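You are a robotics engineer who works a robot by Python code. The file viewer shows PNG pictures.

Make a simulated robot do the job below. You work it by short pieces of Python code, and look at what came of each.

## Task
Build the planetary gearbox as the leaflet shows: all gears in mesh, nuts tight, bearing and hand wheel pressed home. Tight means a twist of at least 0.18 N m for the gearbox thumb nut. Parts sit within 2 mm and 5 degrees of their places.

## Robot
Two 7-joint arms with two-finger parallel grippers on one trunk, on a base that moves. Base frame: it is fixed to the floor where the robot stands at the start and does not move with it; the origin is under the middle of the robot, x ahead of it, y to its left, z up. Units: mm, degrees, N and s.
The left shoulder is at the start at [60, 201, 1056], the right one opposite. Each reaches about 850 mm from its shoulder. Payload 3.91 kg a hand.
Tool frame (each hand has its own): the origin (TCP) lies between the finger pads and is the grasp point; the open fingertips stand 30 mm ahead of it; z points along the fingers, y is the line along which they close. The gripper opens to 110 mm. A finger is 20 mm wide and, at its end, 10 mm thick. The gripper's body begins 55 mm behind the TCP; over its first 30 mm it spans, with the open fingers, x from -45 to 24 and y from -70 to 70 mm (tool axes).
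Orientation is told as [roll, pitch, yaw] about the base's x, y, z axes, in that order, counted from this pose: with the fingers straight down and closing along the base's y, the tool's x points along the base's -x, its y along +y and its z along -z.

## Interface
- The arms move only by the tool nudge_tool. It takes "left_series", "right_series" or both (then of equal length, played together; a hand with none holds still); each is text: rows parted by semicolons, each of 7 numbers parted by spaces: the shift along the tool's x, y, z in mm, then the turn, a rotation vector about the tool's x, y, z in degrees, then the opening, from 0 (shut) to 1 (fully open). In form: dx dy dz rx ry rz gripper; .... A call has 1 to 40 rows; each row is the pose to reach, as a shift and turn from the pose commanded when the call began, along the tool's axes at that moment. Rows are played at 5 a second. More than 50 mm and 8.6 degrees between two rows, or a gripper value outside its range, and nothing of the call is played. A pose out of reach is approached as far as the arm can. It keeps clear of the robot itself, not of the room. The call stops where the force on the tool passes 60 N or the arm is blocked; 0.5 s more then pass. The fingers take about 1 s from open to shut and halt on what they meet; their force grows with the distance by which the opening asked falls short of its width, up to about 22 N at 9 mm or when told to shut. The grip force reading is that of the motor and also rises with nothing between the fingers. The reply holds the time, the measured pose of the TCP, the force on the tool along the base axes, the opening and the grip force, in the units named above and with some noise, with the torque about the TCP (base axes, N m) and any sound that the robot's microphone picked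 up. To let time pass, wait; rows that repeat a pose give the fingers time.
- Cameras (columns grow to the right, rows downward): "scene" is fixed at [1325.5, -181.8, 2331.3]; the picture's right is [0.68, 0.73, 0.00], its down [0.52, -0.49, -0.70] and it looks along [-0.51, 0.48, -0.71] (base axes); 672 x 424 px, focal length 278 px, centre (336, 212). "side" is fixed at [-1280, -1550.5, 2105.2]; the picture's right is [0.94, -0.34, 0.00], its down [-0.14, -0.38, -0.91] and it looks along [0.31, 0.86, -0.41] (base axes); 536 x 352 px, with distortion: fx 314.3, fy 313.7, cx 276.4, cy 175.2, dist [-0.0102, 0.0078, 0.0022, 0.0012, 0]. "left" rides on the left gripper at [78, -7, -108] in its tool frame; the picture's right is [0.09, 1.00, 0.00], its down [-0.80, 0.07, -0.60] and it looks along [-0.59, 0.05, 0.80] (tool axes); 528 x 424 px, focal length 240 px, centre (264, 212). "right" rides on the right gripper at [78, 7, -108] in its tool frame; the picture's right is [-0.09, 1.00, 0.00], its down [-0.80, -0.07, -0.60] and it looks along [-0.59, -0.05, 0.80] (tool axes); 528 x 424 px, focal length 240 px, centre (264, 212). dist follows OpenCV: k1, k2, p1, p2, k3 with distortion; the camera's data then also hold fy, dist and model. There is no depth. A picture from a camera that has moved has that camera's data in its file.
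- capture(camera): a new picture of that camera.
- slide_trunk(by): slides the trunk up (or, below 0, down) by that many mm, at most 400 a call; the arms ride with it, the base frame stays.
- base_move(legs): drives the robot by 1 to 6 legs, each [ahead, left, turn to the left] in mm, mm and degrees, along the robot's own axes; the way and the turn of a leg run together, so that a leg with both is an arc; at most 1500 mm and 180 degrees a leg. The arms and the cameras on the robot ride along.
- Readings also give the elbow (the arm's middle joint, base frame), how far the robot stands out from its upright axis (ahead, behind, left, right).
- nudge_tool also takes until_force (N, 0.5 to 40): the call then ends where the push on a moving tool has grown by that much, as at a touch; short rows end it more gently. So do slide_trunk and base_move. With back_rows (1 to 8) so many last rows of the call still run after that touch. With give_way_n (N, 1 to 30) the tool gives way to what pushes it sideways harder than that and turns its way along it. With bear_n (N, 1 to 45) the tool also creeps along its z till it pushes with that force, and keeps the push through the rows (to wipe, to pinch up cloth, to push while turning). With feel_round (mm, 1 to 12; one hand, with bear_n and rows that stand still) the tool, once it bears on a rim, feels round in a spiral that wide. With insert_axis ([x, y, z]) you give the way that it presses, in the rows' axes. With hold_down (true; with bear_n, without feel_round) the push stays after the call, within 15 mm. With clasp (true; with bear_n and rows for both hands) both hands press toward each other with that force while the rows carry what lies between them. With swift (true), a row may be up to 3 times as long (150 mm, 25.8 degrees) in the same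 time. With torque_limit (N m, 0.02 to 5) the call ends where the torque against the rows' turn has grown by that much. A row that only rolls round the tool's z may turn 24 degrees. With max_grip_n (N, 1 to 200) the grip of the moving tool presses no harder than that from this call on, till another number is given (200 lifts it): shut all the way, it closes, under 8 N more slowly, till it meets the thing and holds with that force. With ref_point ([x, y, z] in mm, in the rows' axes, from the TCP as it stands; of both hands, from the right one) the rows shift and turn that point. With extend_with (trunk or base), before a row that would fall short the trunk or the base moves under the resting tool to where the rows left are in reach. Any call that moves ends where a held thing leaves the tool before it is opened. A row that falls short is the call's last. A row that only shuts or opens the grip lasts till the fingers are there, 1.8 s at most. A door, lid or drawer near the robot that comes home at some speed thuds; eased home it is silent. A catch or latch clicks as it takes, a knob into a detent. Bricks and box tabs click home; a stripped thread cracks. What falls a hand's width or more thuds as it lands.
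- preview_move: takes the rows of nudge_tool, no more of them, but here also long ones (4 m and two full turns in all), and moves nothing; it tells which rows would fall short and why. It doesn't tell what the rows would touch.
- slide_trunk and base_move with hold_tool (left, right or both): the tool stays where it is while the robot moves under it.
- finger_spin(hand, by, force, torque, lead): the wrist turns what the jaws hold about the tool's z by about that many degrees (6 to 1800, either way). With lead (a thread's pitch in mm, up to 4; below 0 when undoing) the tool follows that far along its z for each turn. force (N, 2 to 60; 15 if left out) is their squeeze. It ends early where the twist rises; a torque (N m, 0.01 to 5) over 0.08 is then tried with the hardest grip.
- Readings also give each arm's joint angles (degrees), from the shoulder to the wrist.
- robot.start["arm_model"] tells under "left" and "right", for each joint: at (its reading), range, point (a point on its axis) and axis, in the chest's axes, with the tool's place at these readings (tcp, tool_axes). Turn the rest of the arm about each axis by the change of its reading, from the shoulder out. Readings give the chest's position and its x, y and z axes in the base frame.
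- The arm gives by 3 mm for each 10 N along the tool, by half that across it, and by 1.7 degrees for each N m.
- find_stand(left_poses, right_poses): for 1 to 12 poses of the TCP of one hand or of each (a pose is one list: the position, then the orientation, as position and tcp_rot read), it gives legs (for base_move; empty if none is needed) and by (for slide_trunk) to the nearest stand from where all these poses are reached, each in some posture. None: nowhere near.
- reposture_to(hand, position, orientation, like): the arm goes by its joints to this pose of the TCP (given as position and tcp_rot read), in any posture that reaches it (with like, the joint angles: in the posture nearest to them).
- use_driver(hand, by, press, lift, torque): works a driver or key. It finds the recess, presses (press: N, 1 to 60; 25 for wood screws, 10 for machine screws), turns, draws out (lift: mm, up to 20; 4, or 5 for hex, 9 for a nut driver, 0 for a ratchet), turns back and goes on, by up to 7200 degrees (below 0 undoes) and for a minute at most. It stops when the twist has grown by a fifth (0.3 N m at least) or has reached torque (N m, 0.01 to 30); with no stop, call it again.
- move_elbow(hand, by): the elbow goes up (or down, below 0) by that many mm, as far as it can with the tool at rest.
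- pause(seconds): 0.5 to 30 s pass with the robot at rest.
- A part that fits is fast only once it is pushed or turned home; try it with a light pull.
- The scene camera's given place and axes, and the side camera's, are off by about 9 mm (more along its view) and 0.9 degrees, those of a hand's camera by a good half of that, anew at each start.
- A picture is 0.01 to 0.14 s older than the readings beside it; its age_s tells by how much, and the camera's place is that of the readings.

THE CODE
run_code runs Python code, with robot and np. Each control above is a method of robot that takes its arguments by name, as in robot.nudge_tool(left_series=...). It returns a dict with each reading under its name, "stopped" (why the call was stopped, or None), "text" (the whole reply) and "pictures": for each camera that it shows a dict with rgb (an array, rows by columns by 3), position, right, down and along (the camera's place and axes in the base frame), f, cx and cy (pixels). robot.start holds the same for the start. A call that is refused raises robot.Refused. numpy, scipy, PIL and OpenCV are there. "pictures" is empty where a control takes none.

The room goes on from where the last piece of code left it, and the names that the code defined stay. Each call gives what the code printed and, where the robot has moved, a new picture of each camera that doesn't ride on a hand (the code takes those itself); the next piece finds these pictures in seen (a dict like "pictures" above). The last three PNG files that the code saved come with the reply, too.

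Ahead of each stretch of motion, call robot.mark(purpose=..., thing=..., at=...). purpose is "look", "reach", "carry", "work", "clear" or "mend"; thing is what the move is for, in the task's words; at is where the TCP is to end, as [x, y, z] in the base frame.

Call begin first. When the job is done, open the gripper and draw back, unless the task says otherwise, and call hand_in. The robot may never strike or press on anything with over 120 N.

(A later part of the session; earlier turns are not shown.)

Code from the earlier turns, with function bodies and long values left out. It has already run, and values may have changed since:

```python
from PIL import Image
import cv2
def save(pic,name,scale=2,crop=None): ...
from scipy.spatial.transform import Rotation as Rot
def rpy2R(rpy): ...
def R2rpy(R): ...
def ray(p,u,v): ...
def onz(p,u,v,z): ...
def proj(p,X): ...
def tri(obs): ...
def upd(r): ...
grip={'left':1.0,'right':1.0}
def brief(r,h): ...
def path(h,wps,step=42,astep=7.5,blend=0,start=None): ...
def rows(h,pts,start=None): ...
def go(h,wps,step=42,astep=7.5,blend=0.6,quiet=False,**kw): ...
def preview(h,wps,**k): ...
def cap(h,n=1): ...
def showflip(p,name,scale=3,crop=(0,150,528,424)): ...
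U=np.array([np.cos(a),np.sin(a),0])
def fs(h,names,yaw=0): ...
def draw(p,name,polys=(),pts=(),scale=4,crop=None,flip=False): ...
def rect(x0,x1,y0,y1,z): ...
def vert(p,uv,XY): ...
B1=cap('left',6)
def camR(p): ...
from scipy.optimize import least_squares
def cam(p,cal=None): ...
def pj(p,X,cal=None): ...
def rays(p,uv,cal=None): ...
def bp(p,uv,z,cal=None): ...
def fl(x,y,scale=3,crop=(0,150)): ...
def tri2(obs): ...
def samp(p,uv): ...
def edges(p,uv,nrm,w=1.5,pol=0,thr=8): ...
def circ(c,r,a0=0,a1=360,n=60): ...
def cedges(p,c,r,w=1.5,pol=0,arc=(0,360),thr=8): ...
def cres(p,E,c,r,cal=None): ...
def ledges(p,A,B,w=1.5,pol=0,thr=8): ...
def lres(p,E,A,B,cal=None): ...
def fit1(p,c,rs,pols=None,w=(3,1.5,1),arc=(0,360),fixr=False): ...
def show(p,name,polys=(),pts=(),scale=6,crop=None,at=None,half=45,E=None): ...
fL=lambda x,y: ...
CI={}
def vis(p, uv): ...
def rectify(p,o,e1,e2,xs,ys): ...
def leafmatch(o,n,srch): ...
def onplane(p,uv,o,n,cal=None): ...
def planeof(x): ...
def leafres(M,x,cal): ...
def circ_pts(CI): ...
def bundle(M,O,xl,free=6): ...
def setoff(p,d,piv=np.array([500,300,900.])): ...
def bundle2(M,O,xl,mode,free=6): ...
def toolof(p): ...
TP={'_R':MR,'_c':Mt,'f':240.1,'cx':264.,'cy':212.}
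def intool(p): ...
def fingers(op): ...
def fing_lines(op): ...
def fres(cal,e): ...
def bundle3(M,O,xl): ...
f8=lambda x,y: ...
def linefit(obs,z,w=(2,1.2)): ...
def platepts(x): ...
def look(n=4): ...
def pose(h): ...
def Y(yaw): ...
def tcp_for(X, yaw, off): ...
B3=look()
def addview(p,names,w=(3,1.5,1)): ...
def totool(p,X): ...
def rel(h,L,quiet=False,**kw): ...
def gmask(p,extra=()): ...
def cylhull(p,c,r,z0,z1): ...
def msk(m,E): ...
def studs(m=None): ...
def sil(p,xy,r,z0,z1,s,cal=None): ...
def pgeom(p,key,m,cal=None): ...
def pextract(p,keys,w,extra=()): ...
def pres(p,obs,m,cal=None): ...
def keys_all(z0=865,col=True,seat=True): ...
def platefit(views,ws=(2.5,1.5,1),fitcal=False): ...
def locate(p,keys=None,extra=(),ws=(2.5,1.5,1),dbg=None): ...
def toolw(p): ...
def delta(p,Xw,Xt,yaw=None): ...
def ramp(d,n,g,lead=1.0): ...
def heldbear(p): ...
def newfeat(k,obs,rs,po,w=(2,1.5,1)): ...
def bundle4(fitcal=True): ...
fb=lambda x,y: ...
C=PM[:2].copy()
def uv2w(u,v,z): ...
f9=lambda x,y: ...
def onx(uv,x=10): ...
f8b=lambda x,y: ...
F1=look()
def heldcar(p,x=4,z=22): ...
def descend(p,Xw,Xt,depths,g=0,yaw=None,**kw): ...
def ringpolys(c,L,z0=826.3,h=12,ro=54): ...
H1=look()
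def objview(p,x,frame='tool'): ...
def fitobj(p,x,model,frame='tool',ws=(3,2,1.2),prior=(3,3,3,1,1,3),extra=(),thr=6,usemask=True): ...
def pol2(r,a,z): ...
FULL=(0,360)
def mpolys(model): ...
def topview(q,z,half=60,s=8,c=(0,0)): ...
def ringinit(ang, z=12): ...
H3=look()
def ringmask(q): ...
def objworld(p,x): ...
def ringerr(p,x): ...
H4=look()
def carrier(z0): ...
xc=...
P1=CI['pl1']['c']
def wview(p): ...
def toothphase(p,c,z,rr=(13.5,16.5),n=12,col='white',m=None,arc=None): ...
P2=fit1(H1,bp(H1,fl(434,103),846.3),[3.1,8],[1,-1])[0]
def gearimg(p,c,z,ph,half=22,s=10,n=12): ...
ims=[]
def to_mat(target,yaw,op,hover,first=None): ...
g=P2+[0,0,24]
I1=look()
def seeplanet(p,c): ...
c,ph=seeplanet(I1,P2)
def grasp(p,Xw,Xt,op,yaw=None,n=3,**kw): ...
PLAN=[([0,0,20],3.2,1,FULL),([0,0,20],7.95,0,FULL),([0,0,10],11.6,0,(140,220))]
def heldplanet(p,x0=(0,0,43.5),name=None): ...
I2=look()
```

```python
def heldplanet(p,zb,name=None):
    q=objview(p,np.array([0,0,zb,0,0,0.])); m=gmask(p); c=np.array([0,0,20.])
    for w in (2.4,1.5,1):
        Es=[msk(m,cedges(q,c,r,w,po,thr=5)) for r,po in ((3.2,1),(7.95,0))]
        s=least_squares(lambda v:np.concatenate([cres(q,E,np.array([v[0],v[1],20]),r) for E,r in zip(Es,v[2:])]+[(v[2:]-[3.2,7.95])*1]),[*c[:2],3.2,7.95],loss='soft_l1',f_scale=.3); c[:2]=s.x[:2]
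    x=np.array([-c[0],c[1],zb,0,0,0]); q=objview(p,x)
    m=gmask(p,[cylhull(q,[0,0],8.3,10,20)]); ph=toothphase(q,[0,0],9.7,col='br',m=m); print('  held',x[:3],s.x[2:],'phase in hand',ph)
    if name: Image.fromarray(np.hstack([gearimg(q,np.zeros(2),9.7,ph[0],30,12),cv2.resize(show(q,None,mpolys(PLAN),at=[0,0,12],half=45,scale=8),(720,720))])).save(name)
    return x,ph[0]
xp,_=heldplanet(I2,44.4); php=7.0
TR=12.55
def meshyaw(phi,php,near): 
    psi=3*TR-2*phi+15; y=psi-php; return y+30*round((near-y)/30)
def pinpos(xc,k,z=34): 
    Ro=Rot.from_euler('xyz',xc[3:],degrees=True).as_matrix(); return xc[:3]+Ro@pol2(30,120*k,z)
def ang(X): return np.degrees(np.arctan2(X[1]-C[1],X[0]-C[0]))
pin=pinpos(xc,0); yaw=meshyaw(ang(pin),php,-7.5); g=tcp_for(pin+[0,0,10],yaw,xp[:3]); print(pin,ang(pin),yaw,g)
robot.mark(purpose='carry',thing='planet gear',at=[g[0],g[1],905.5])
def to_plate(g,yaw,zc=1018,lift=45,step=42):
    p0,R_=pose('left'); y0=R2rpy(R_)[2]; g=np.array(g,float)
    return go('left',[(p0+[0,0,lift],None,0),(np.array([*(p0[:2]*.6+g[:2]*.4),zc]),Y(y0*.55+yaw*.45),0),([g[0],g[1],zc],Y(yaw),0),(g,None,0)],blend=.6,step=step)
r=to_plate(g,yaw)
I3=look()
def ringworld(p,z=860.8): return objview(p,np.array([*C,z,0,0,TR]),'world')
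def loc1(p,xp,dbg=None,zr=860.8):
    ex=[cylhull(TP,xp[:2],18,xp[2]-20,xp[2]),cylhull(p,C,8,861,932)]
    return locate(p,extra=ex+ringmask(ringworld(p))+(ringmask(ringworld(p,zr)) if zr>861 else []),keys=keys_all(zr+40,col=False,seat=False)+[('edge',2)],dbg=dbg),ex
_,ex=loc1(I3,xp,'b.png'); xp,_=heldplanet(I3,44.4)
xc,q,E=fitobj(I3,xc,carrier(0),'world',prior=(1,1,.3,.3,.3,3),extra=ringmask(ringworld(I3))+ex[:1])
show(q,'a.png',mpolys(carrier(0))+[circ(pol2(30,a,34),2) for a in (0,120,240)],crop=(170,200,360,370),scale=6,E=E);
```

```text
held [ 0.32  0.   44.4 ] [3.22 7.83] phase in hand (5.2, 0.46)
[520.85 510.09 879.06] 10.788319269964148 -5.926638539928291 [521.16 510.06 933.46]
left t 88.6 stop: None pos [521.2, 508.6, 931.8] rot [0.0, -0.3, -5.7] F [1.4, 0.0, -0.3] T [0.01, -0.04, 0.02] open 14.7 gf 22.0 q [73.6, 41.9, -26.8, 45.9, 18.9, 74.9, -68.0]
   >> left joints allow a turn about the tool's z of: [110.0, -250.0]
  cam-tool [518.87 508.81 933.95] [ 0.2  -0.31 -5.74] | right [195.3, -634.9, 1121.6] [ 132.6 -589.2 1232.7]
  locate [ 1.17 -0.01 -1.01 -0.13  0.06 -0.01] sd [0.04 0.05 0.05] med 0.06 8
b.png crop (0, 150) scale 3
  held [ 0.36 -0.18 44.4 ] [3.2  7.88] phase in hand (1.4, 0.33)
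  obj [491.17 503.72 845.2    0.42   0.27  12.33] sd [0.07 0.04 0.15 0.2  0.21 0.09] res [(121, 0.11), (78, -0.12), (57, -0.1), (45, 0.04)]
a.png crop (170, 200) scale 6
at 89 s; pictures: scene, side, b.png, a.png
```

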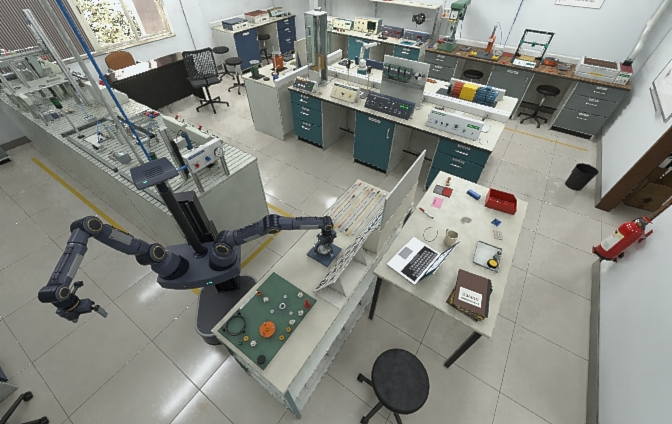

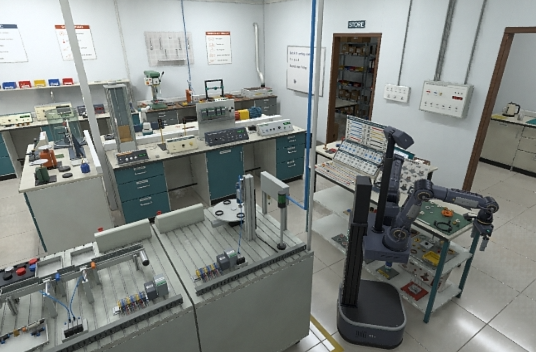

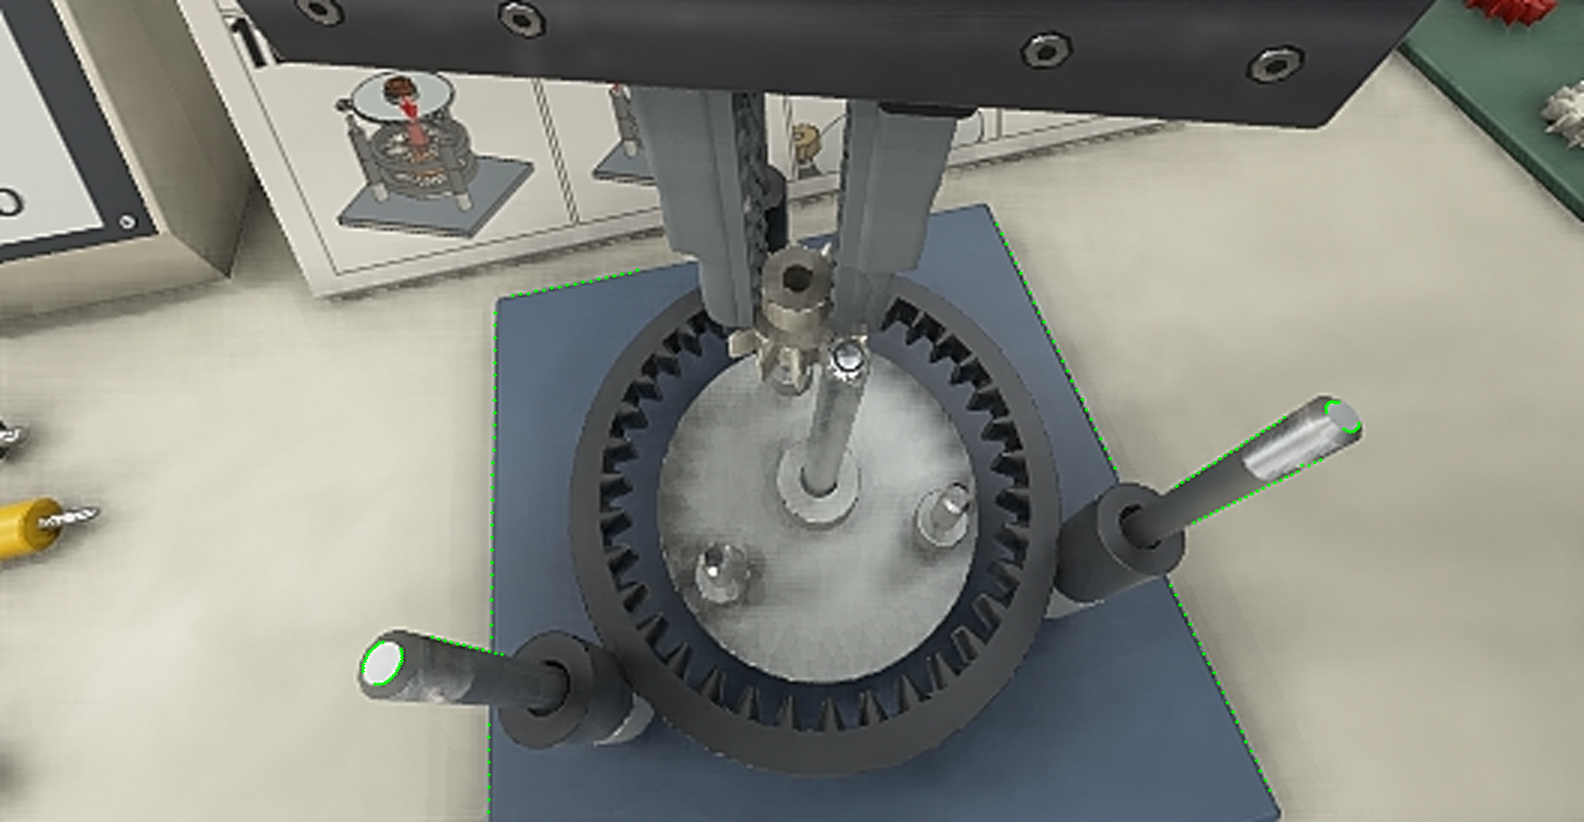

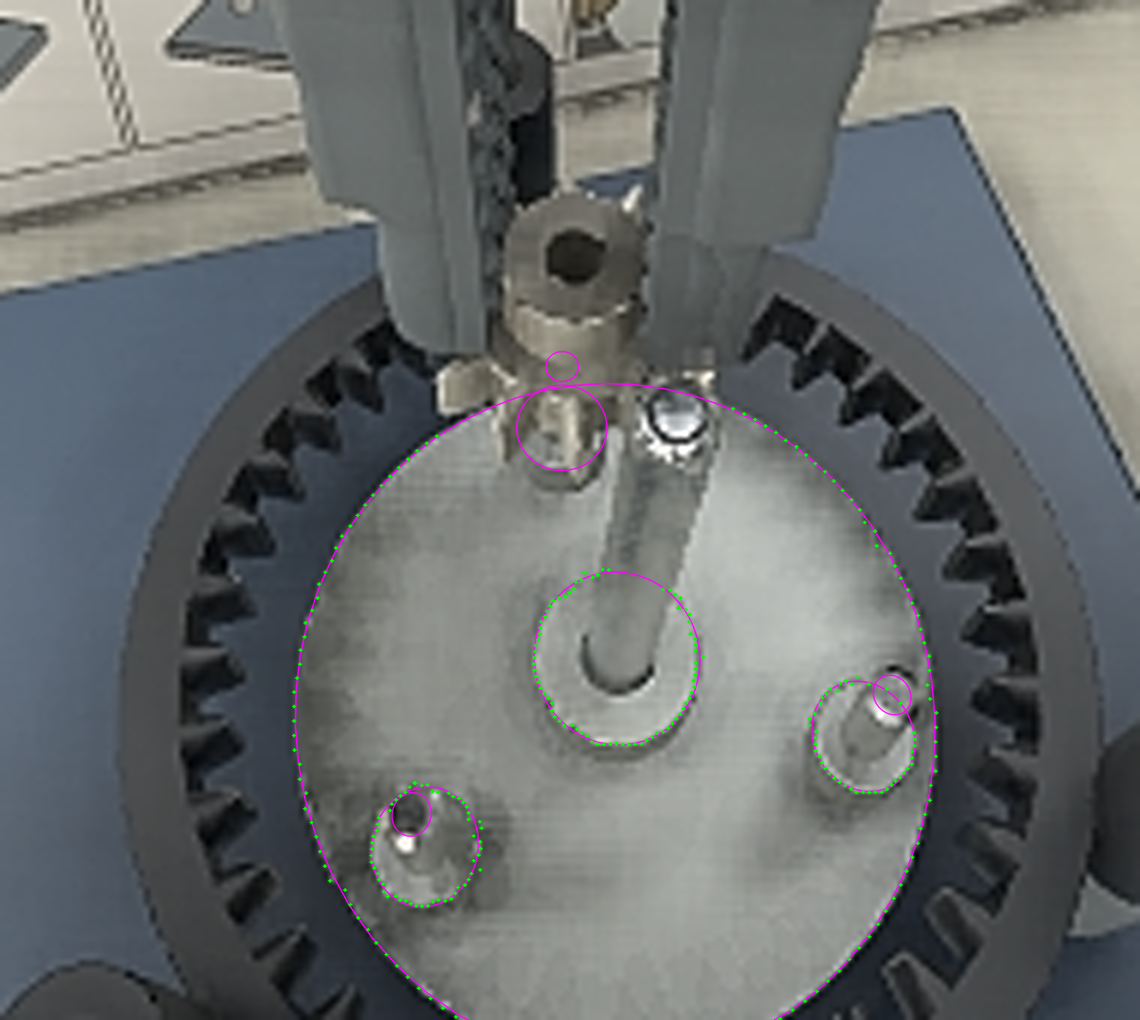

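```python
def setplanet(p,xc,k,xp,php,zseat,force=4):
    pin=pinpos(xc,k); t,R=toolw(p); yaw=meshyaw(ang(pinpos(xc,k,24)),php,R2rpy(R)[2]); zb=(t+R@xp[:3])[2]; h=zb-zseat; hp=zb-pin[2]
    print('  pin',pin,'yaw',R2rpy(R)[2],'->',yaw,'h',h,'to pin',hp)
    return descend(p,pin,xp[:3],[min(2,hp/3),hp*.6,hp-1]+list(np.arange(hp+1,h+3.5,2.2)),yaw=yaw,until_force=force)
r=setplanet(I3,xc,0,xp,php,861.0)
I4=look(); loc1(I4,xp); xp2,_=heldplanet(I4,44.4); t,R=toolw(I4); print('planet bottom',t+R@xp2[:3])
show(I4,'a.png',crop=(170,190,360,350),scale=7);
```

```text
pin [520.69 509.92 879.06] yaw -5.7450071209299765 -> -5.661898557393819 h 27.46518905148946 to pin 9.409796176849909
  first [-0.86  1.59  2.01  0.03  0.14 -0.08  0.  ] last [-0.73  1.56 30.22  0.03  0.14 -0.08  0.  ]
left t 91.5 stop: None pos [521.7, 509.6, 905.1] rot [0.4, 0.2, -5.7] F [0.5, 0.1, 2.1] T [0.02, 0.03, -0.04] open 14.7 gf 21.9 q [73.6, 44.4, -26.5, 46.3, 18.8, 72.1, -67.7]
   >> left joints allow a turn about the tool's z of: [110.0, -250.0]
  cam-tool [522.76 509.01 906.2 ] [ 0.38  0.19 -5.77] | right [195.1, -635.1, 1121.6] [ 132.4 -589.4 1232.7]
  locate [-0.25  0.47 -0.05  0.07  0.06  0.03] sd [0.02 0.03 0.02] med 0.06 9
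  held [ 0.33 -0.21 44.4 ] [3.19 7.78] phase in hand (2.6, 0.35)
planet bottom [521.87 509.85 861.67]
a.png crop (170, 190) scale 7
at 91 s; pictures: scene, side, a.png
```

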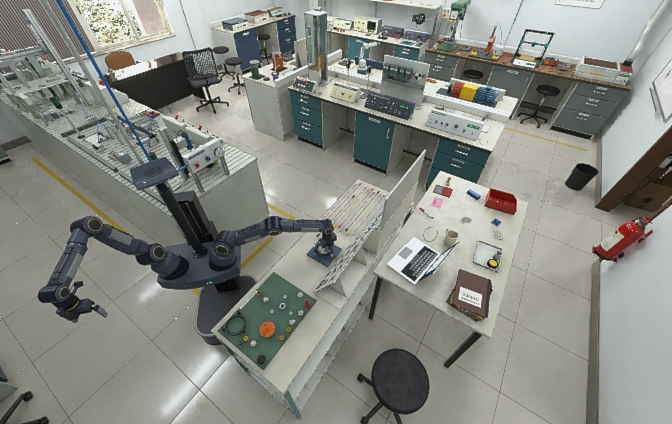

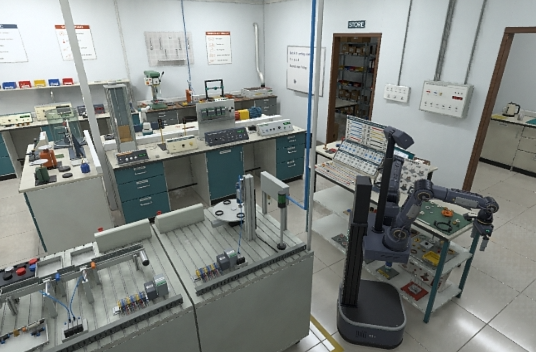

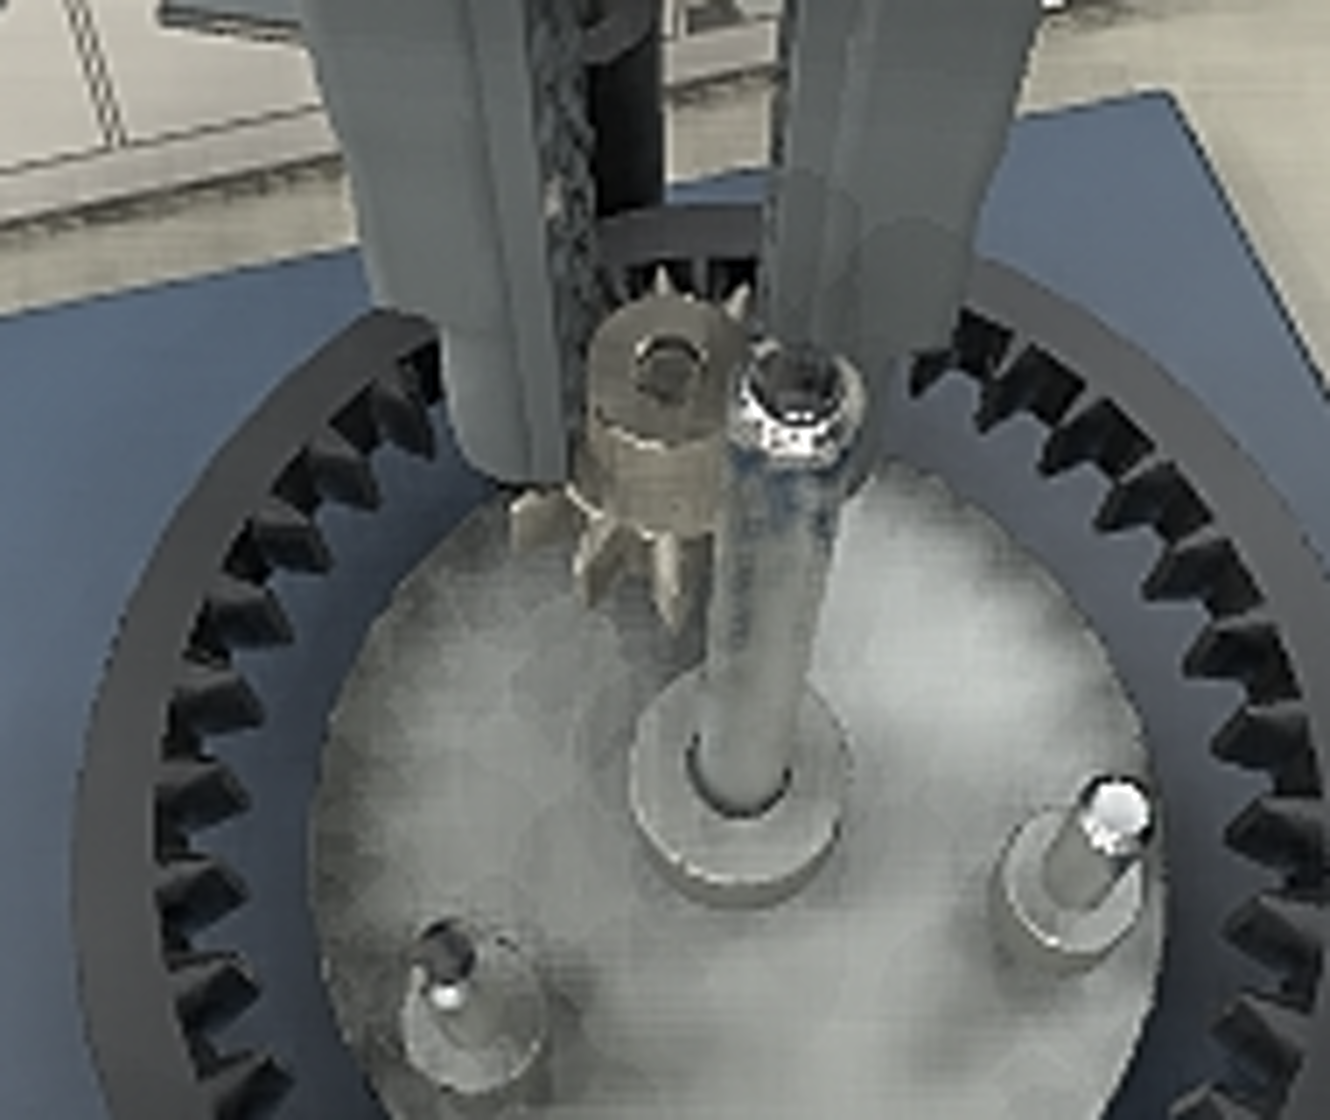

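```python
robot.mark(purpose='clear',thing='planet gear',at=[521,510,1000])
r=rel('left',[(0,0,-.5,0,.2)],quiet=True)
c=CI['pl3']['c'].copy(); c[2]=846.3; g=c+[0,0,24]
robot.mark(purpose='reach',thing='planet gear',at=g.tolist())
r=to_mat(g,-15.5,.25,18)
J1=look(); c,ph=seeplanet(J1,c); print(totool(J1,c)); show(J1,'a.png',[circ(c,8)],scale=3);
```

```text
left t 95.5 stop: None pos [626.1, 195.6, 886.2] rot [0.1, 0.4, -15.5] F [-0.2, -0.2, -0.7] T [-0.02, 0.03, 0.04] open 27.5 gf 0.1 q [31.7, 32.5, -25.0, 83.7, 0.8, 50.6, -36.7]
   >> left joints allow a turn about the tool's z of: [160.0, -250.0]
  cam-tool [626.28 194.31 886.02] [ -0.05   0.5  -15.52] | right [194.9, -635.4, 1121.5] [ 132.1 -589.8 1232.6]
 planet (array([627.64, 194.57, 846.3 ]), array([3.4 , 7.92]), 0.29904990115393276) phase (29.2, 0.34)
[-1.6   0.64 39.7 ]
a.png crop (0, 150) scale 3
at 95 s; pictures: scene, side, a.png
```

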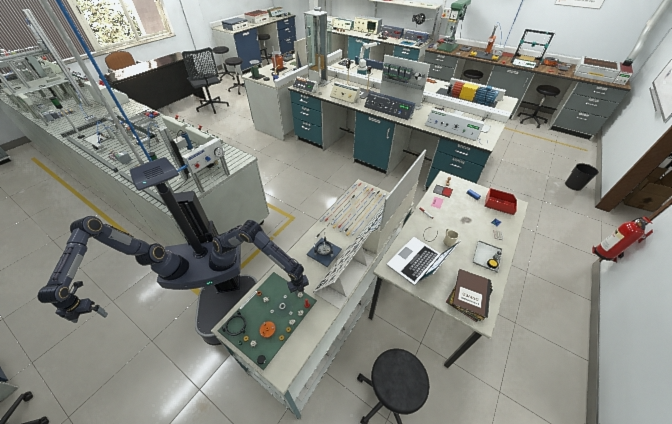

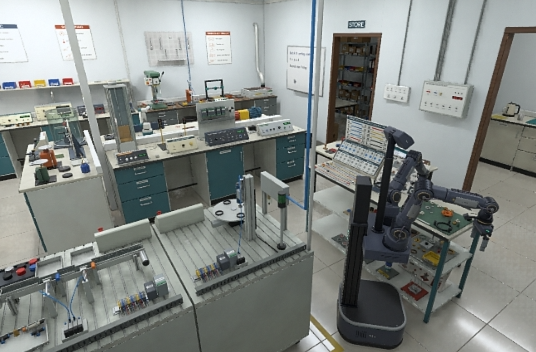

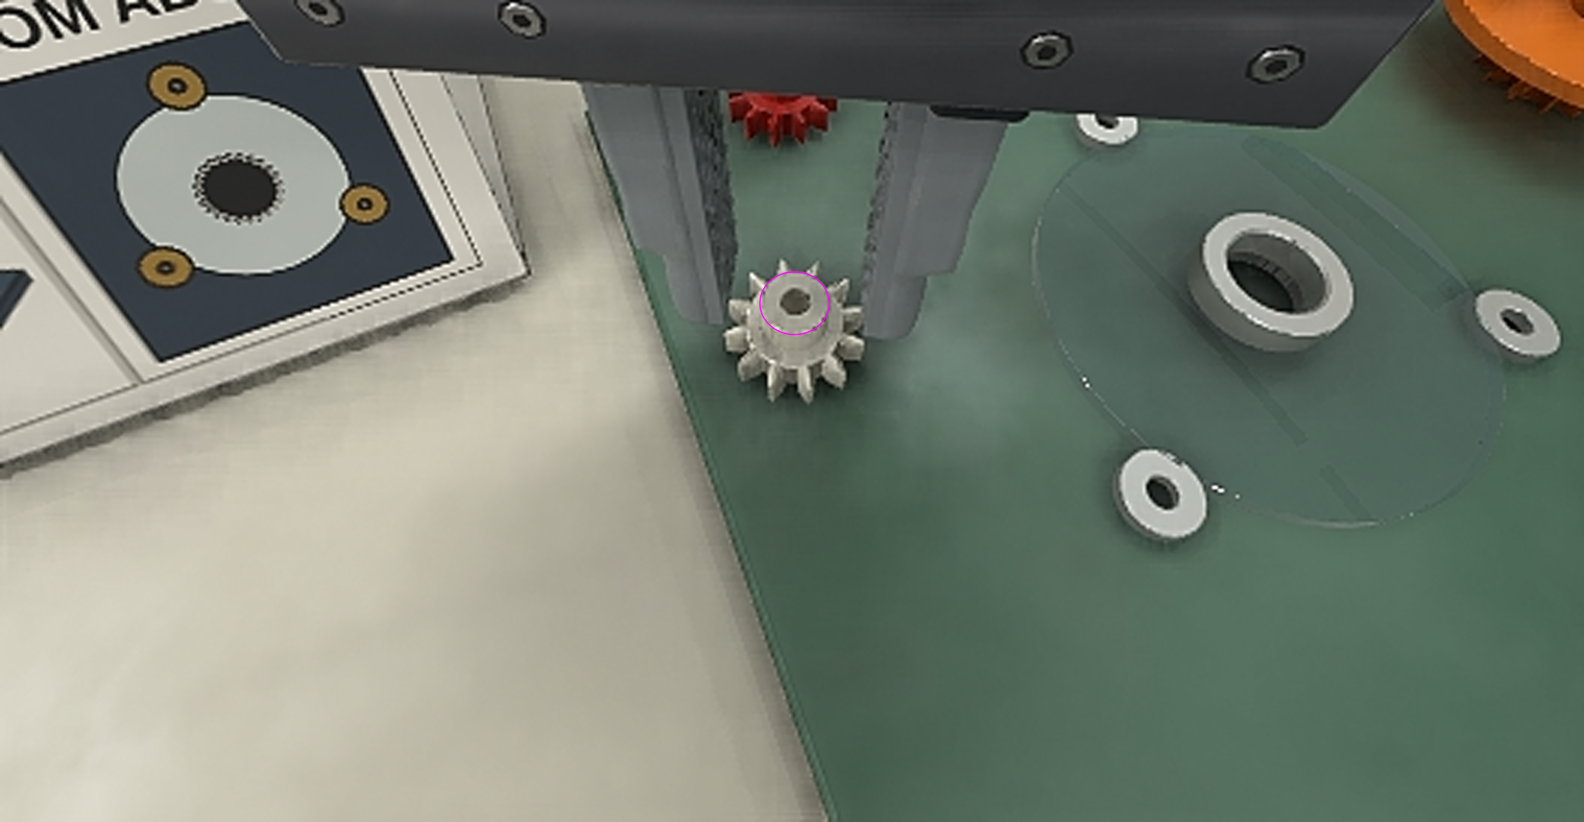

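```python
r=grasp(J1,c,[0,0,24],.24)
J2=look(); zb=(44+ (toolw(J2)[0][2]+r['left_position'][2])/2-826.3)/2; print(zb)
xp,ph2=heldplanet(J2,zb); php=0.0-R2rpy(toolw(J2)[1])[2]; print(php)
assert 13<r['left_opening']<16.5
pin=pinpos(xc,1); yaw=meshyaw(ang(pin),php,-17.5); g=tcp_for(pin+[0,0,10],yaw,xp[:3]); print(pin,ang(pin),yaw,g)
robot.mark(purpose='carry',thing='planet gear',at=[g[0],g[1],905.5])
r=to_plate(g,yaw)
J3=look()
def planetmask(p,xc,ks,z=861): return [cylhull(p,pinpos(xc,k),17.5,z,z+10) for k in ks]+[cylhull(p,pinpos(xc,k),8.3,z,z+20) for k in ks]
_,ex=loc1(J3,xp); xp,_=heldplanet(J3,zb)
xc,q,E=fitobj(J3,xc,carrier(0),'world',prior=(1,1,.3,.3,.3,3),extra=ringmask(ringworld(J3))+ex[:1]+planetmask(J3,xc,[0]))
show(q,'a.png',mpolys(carrier(0))+[circ(pol2(30,a,34),2) for a in (0,120,240)],crop=(170,190,380,370),scale=6,E=E);
```

```text
d [-1.39  0.62 15.71 -0.05 -0.5   0.  ]
left t 97.4 stop: None pos [628.6, 194.7, 873.0] rot [-0.1, -0.4, -15.4] F [-0.6, 0.2, -1.1] T [-0.02, -0.01, 0.02] open 14.8 gf 22.0 q [32.9, 33.7, -24.3, 84.2, 1.7, 48.1, -37.4]
   >> left joints allow a turn about the tool's z of: [160.0, -250.0]
  cam-tool [627.94 195.53 872.27] [ -0.04  -0.35 -15.49] | right [195.0, -635.5, 1121.4] [ 132.3 -589.9 1232.5]
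45.16655564242035
  held [-0.71 -0.06 45.17] [3.24 7.63] phase in hand (14.3, 0.42)
15.488471176023392
[471.18 525.69 879.46] 132.68404234372977 -18.20655586348292 [470.53 525.96 934.62]
left t 100.8 stop: None pos [472.0, 526.2, 934.2] rot [0.1, 0.0, -18.4] F [0.1, -0.1, -1.0] T [-0.01, -0.03, -0.01] open 14.8 gf 22.0 q [77.6, 39.4, -27.3, 50.9, 20.0, 72.9, -86.7]
   >> left joints allow a turn about the tool's z of: [90.0, -270.0]
  cam-tool [471.25 526.4  933.42] [  0.19   0.15 -18.5 ] | right [195.1, -634.9, 1121.5] [ 132.4 -589.2 1232.7]
  locate [ 0.01 -0.32  0.24 -0.12 -0.13  0.02] sd [0.26 0.3  0.19] med 0.06 6
  held [-0.67 -0.09 45.17] [3.22 7.57] phase in hand (14.7, 0.23)
  obj [492.01 504.16 845.18   0.56   0.1   11.21] sd [0.26 0.16 0.3  0.29 0.35 0.57] res [(19, -0.06), (27, 0.09)]
a.png crop (170, 190) scale 6
at 101 s; pictures: scene, side, a.png
```

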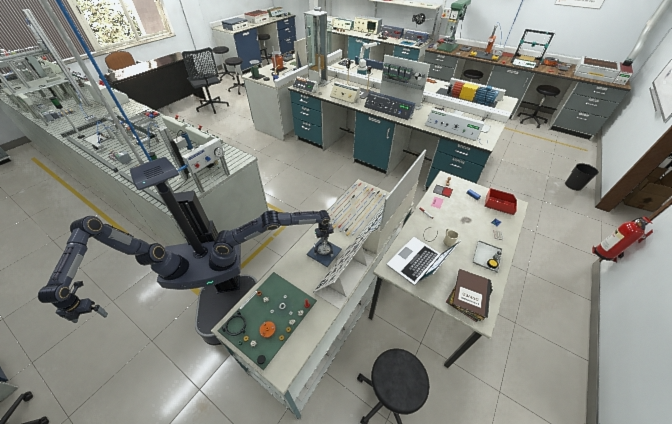

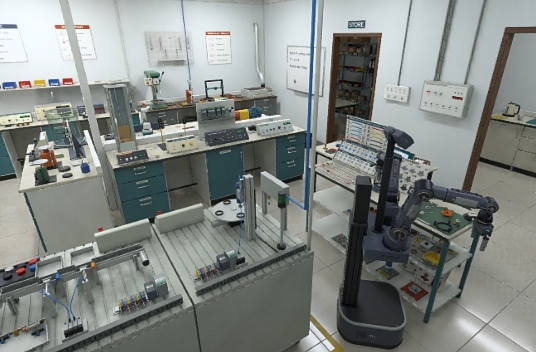

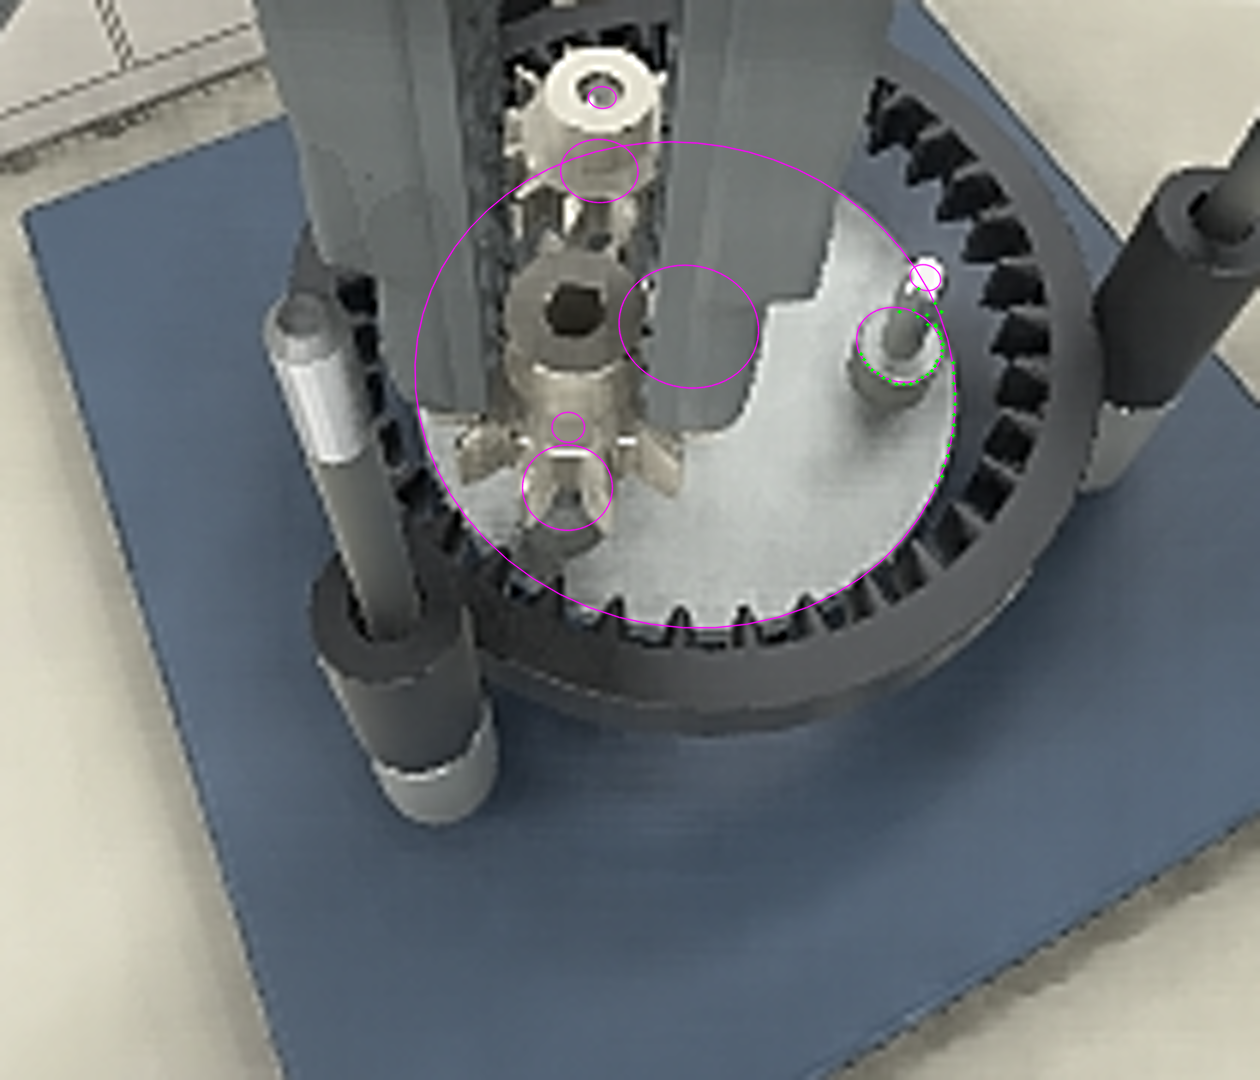

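```python
xc4,q,E=fitobj(I4,xc,carrier(0),'world',prior=(1,1,.3,.3,.3,3),extra=ringmask(ringworld(I4))+[cylhull(TP,[0,0],18,24,45)])
f6=lambda x,y: fl(x,y,6,(170,190))
print([pinpos(xc4,k) for k in range(3)])
a0=fit1(J3,bp(J3,f6(603,90),881.2),[3.2,7.95],[1,-1],w=(1.5,1))[0]; a2=bp(J3,f6(926,272),880); print(a0,a2,np.linalg.norm((a0-a2)[:2]))
def third(a,b,s):
    m=(a[:2]+b[:2])/2; d=(b-a)[:2]; d/=np.linalg.norm(d); return m+s*45*np.array([-d[1],d[0]])
print(third(a0,a2,-1),pinpos(xc,1))
print(bp(I4,fl(447,950,7,(170,190)),880),bp(I4,fl(1117,803,7,(170,190)),880))
locate(J3,extra=ex[:1],keys=keys_all(902,col=False,seat=False)+[('edge',2)],dbg='a.png');
```

```text
obj [491.5  504.24 845.96   1.02   1.77  11.04] sd [0.06 0.04 0.13 0.17 0.19 0.08] res [(113, -0.0), (91, 0.08), (57, -0.0), (61, -0.3)]
[array([522.07, 509.59, 879.01]), array([472.97, 526.47, 880.87]), array([482.89, 475.48, 879.94])]
[521.57 509.99 881.2 ] [482.71 475.47 880.  ] 51.97497190846258
[472.25 526.37] [472.37 526.41 879.46]
[473.66 527.14 880.  ] [483.67 475.36 880.  ]
  locate [ 0.32 -0.65  0.45 -0.04 -0.05  0.01] sd [0.12 0.07 0.1 ] med 0.08 8
a.png crop (0, 150) scale 3
at 101 s; pictures: a.png
```

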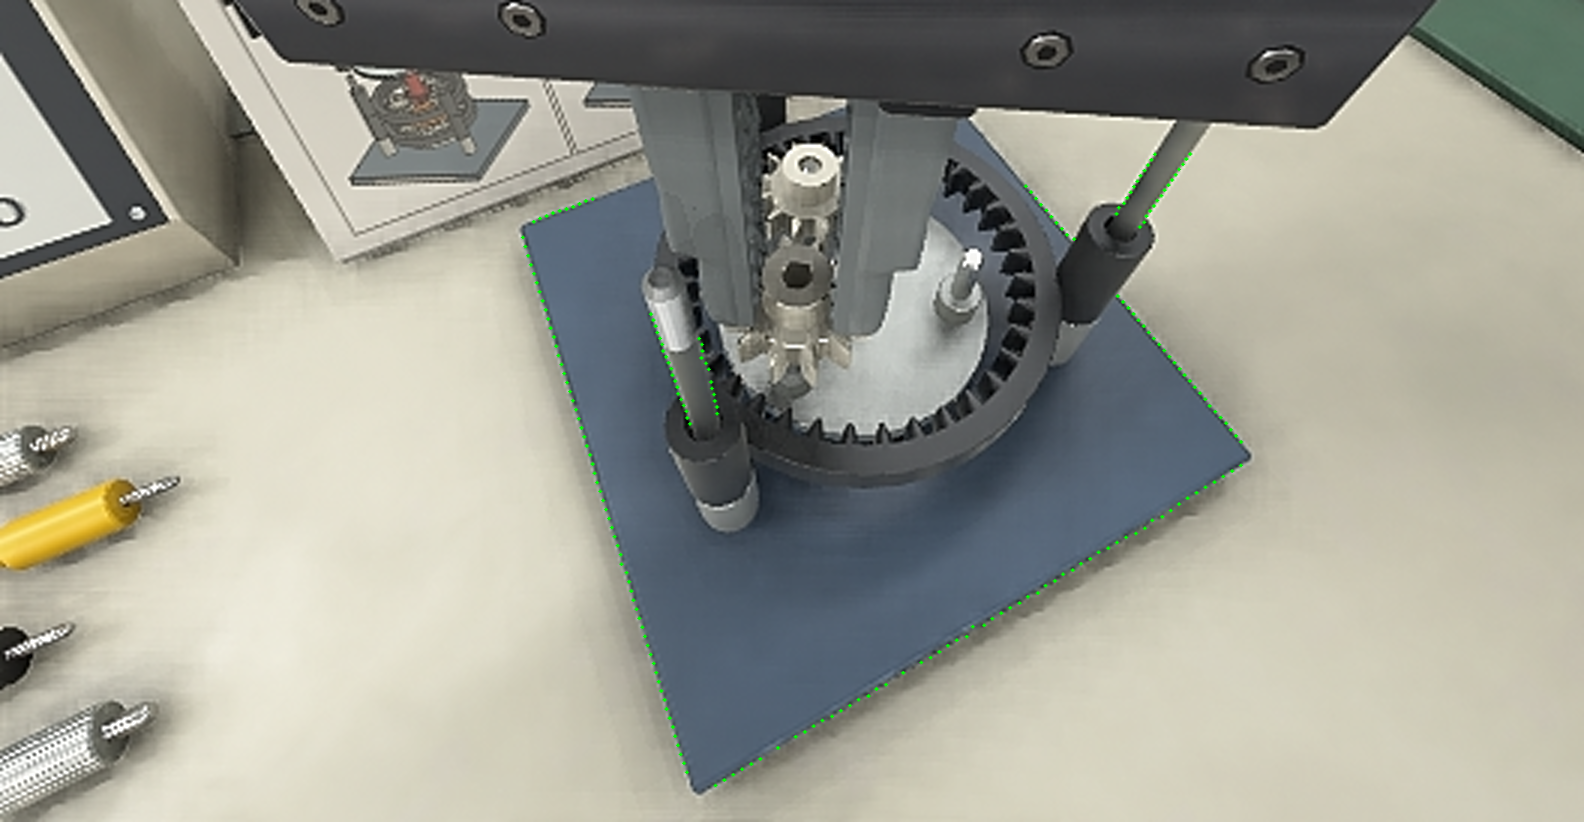

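```python
a0=fit1(J3,bp(J3,f6(603,90),881.2),[3.2,7.95],[1,-1],w=(1.5,1))[0]; a2=bp(J3,f6(926,272),880); pin=np.array([*third(a0,a2,-1),879.6]); print(pin)
def setplanet2(p,pin,xp,php,zseat,force=3.5,over=3.):
    t,R=toolw(p); yaw=meshyaw(ang(pin),php,R2rpy(R)[2]); zb=(t+R@xp[:3])[2]; h=zb-zseat; hp=zb-pin[2]
    print('  pin',pin,'yaw',R2rpy(R)[2],'->',yaw,'h',h,'to pin',hp)
    return descend(p,pin,xp[:3],[min(2,hp/3),hp*.6,hp-1]+list(np.linspace(hp+1,h+over,10)),yaw=yaw,until_force=force)
r=setplanet2(J3,pin,xp,php,861.0)
def loc2(p,xp,zr=860.8,dbg=None): return locate(p,extra=[cylhull(TP,xp[:2],18,xp[2]-20,xp[2])]+[cylhull(p,C,56,850,zr+12)],keys=[('edge',i) for i in range(4)],dbg=None) if False else locate(p,extra=[cylhull(TP,xp[:2],18,xp[2]-20,xp[2])],keys=keys_all(zr+41,col=False,seat=False)+[('edge',2)],dbg=dbg)
J4=look(); loc2(J4,xp); xp2,_=heldplanet(J4,zb); t,R=toolw(J4); print('planet bottom',t+R@xp2[:3])
show(J4,'a.png',crop=(170,170,380,330),scale=7);
```

```text
[472.33 526.27 879.6 ]
  pin [472.33 526.27 879.6 ] yaw -18.487818349802858 -> -13.26523975146435 h 27.790376718981406 to pin 9.190376718981383
  first [ 0.21  0.71  2.    0.09 -0.04 -5.22  0.  ] last [ 0.16  0.62 30.79  0.09 -0.04 -5.22  0.  ]
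left t 104.1 stop: stopped in row 13 (left hand): the force on the tool changed by as much as was asked; the commanded pose now lies on the row's line, as far along as the tool got pos [472.3, 527.8, 905.6] rot [0.2, 0.1, -13.2] F [-0.5, 0.4, 0.3] T [0.02, 0.01, -0.03] open 14.8 gf 22.3 q [77.7, 41.9, -27.5, 51.2, 21.0, 70.4, -82.0]
   >> left joints allow a turn about the tool's z of: [100.0, -270.0]
   >> stopped in row 13 (left hand): the force on the tool changed by as much as was asked; the commanded pose now lies on the row's line, as far along as the tool got
  cam-tool [471.03 527.45 906.33] [  0.06   0.21 -13.36] | right [195.0, -634.9, 1121.6] [ 132.3 -589.2 1232.8]
  locate [ 1.3  -0.1   1.48  0.13  0.09  0.12] sd [0.13 0.07 0.09] med 0.06 5
  held [-0.65 -0.09 45.17] [3.18 7.63] phase in hand (15.9, 0.35)
planet bottom [472.57 527.7  862.49]
a.png crop (170, 170) scale 7
at 104 s; pictures: scene, side, a.png
```

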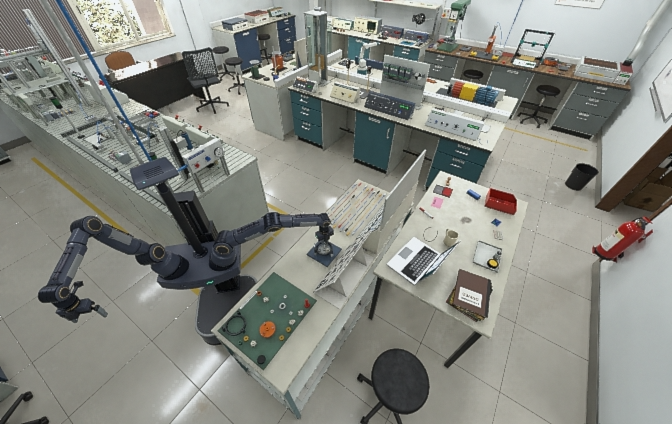

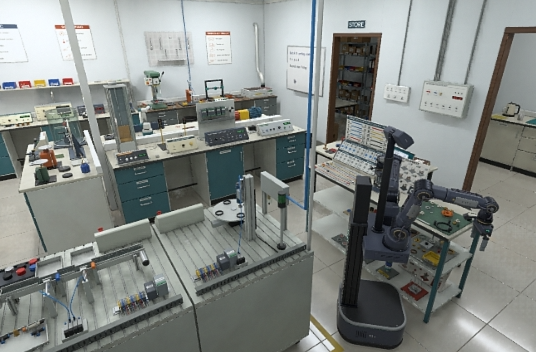

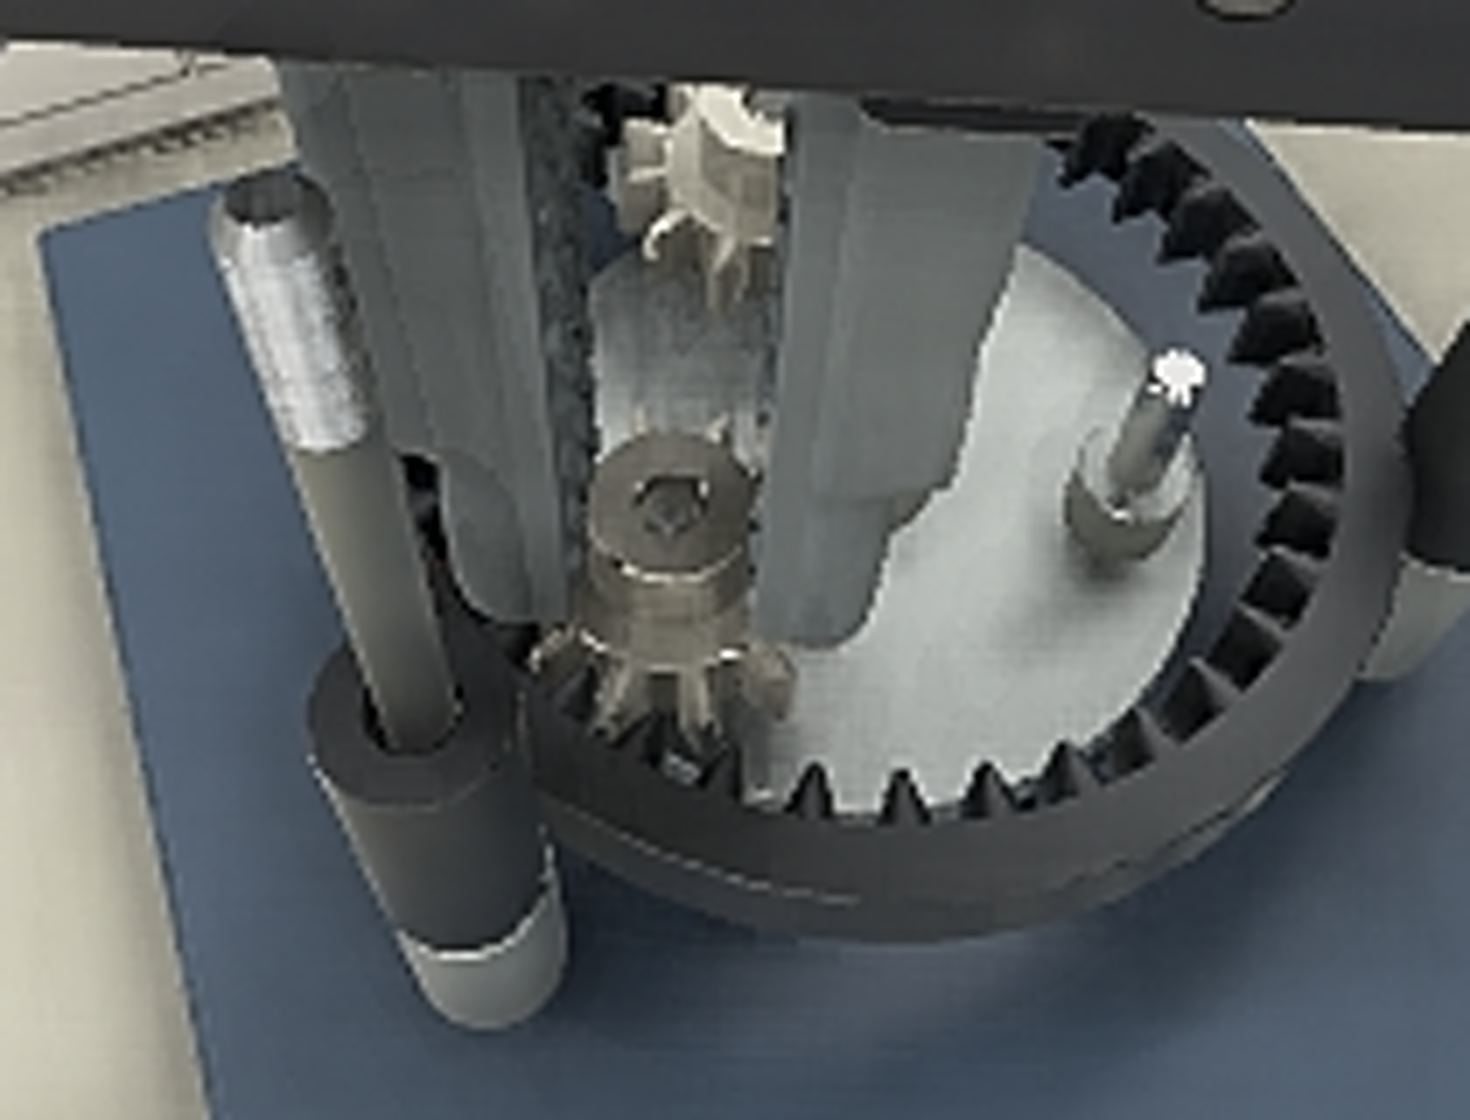

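```python
robot.mark(purpose='clear',thing='planet gear',at=[472,527,1000])
r=rel('left',[(0,0,-.3,0,.2)],quiet=True)
c=CI['pl1']['c'].copy(); c[2]=846.3; g=c+[0,0,24]
robot.mark(purpose='reach',thing='planet gear',at=g.tolist())
r=to_mat(g,6.5,.25,18)
K1=look(); c,ph=seeplanet(K1,c); print(totool(K1,c)); show(K1,'a.png',[circ(c,8)],scale=3);
```

```text
left t 108.6 stop: None pos [515.2, 33.0, 890.0] rot [-0.2, -0.3, 6.5] F [0.1, 0.5, 0.2] T [0.0, 0.0, 0.02] open 27.9 gf 0.0 q [13.3, 19.1, -17.8, 117.0, -19.8, 35.8, 22.5]
   >> left joints allow a turn about the tool's z of: [220.0, -220.0]
  cam-tool [513.96  32.42 891.55] [-0.19 -0.28  6.41] | right [194.0, -636.8, 1121.9] [ 131.8 -589.8 1231.6]
 planet (array([517.45,  31.55, 846.3 ]), array([3.29, 7.88]), 0.14702834336859277) phase (23.8, 0.34)
[-3.15 -1.1  45.27]
a.png crop (0, 150) scale 3
at 109 s; pictures: scene, side, a.png
```

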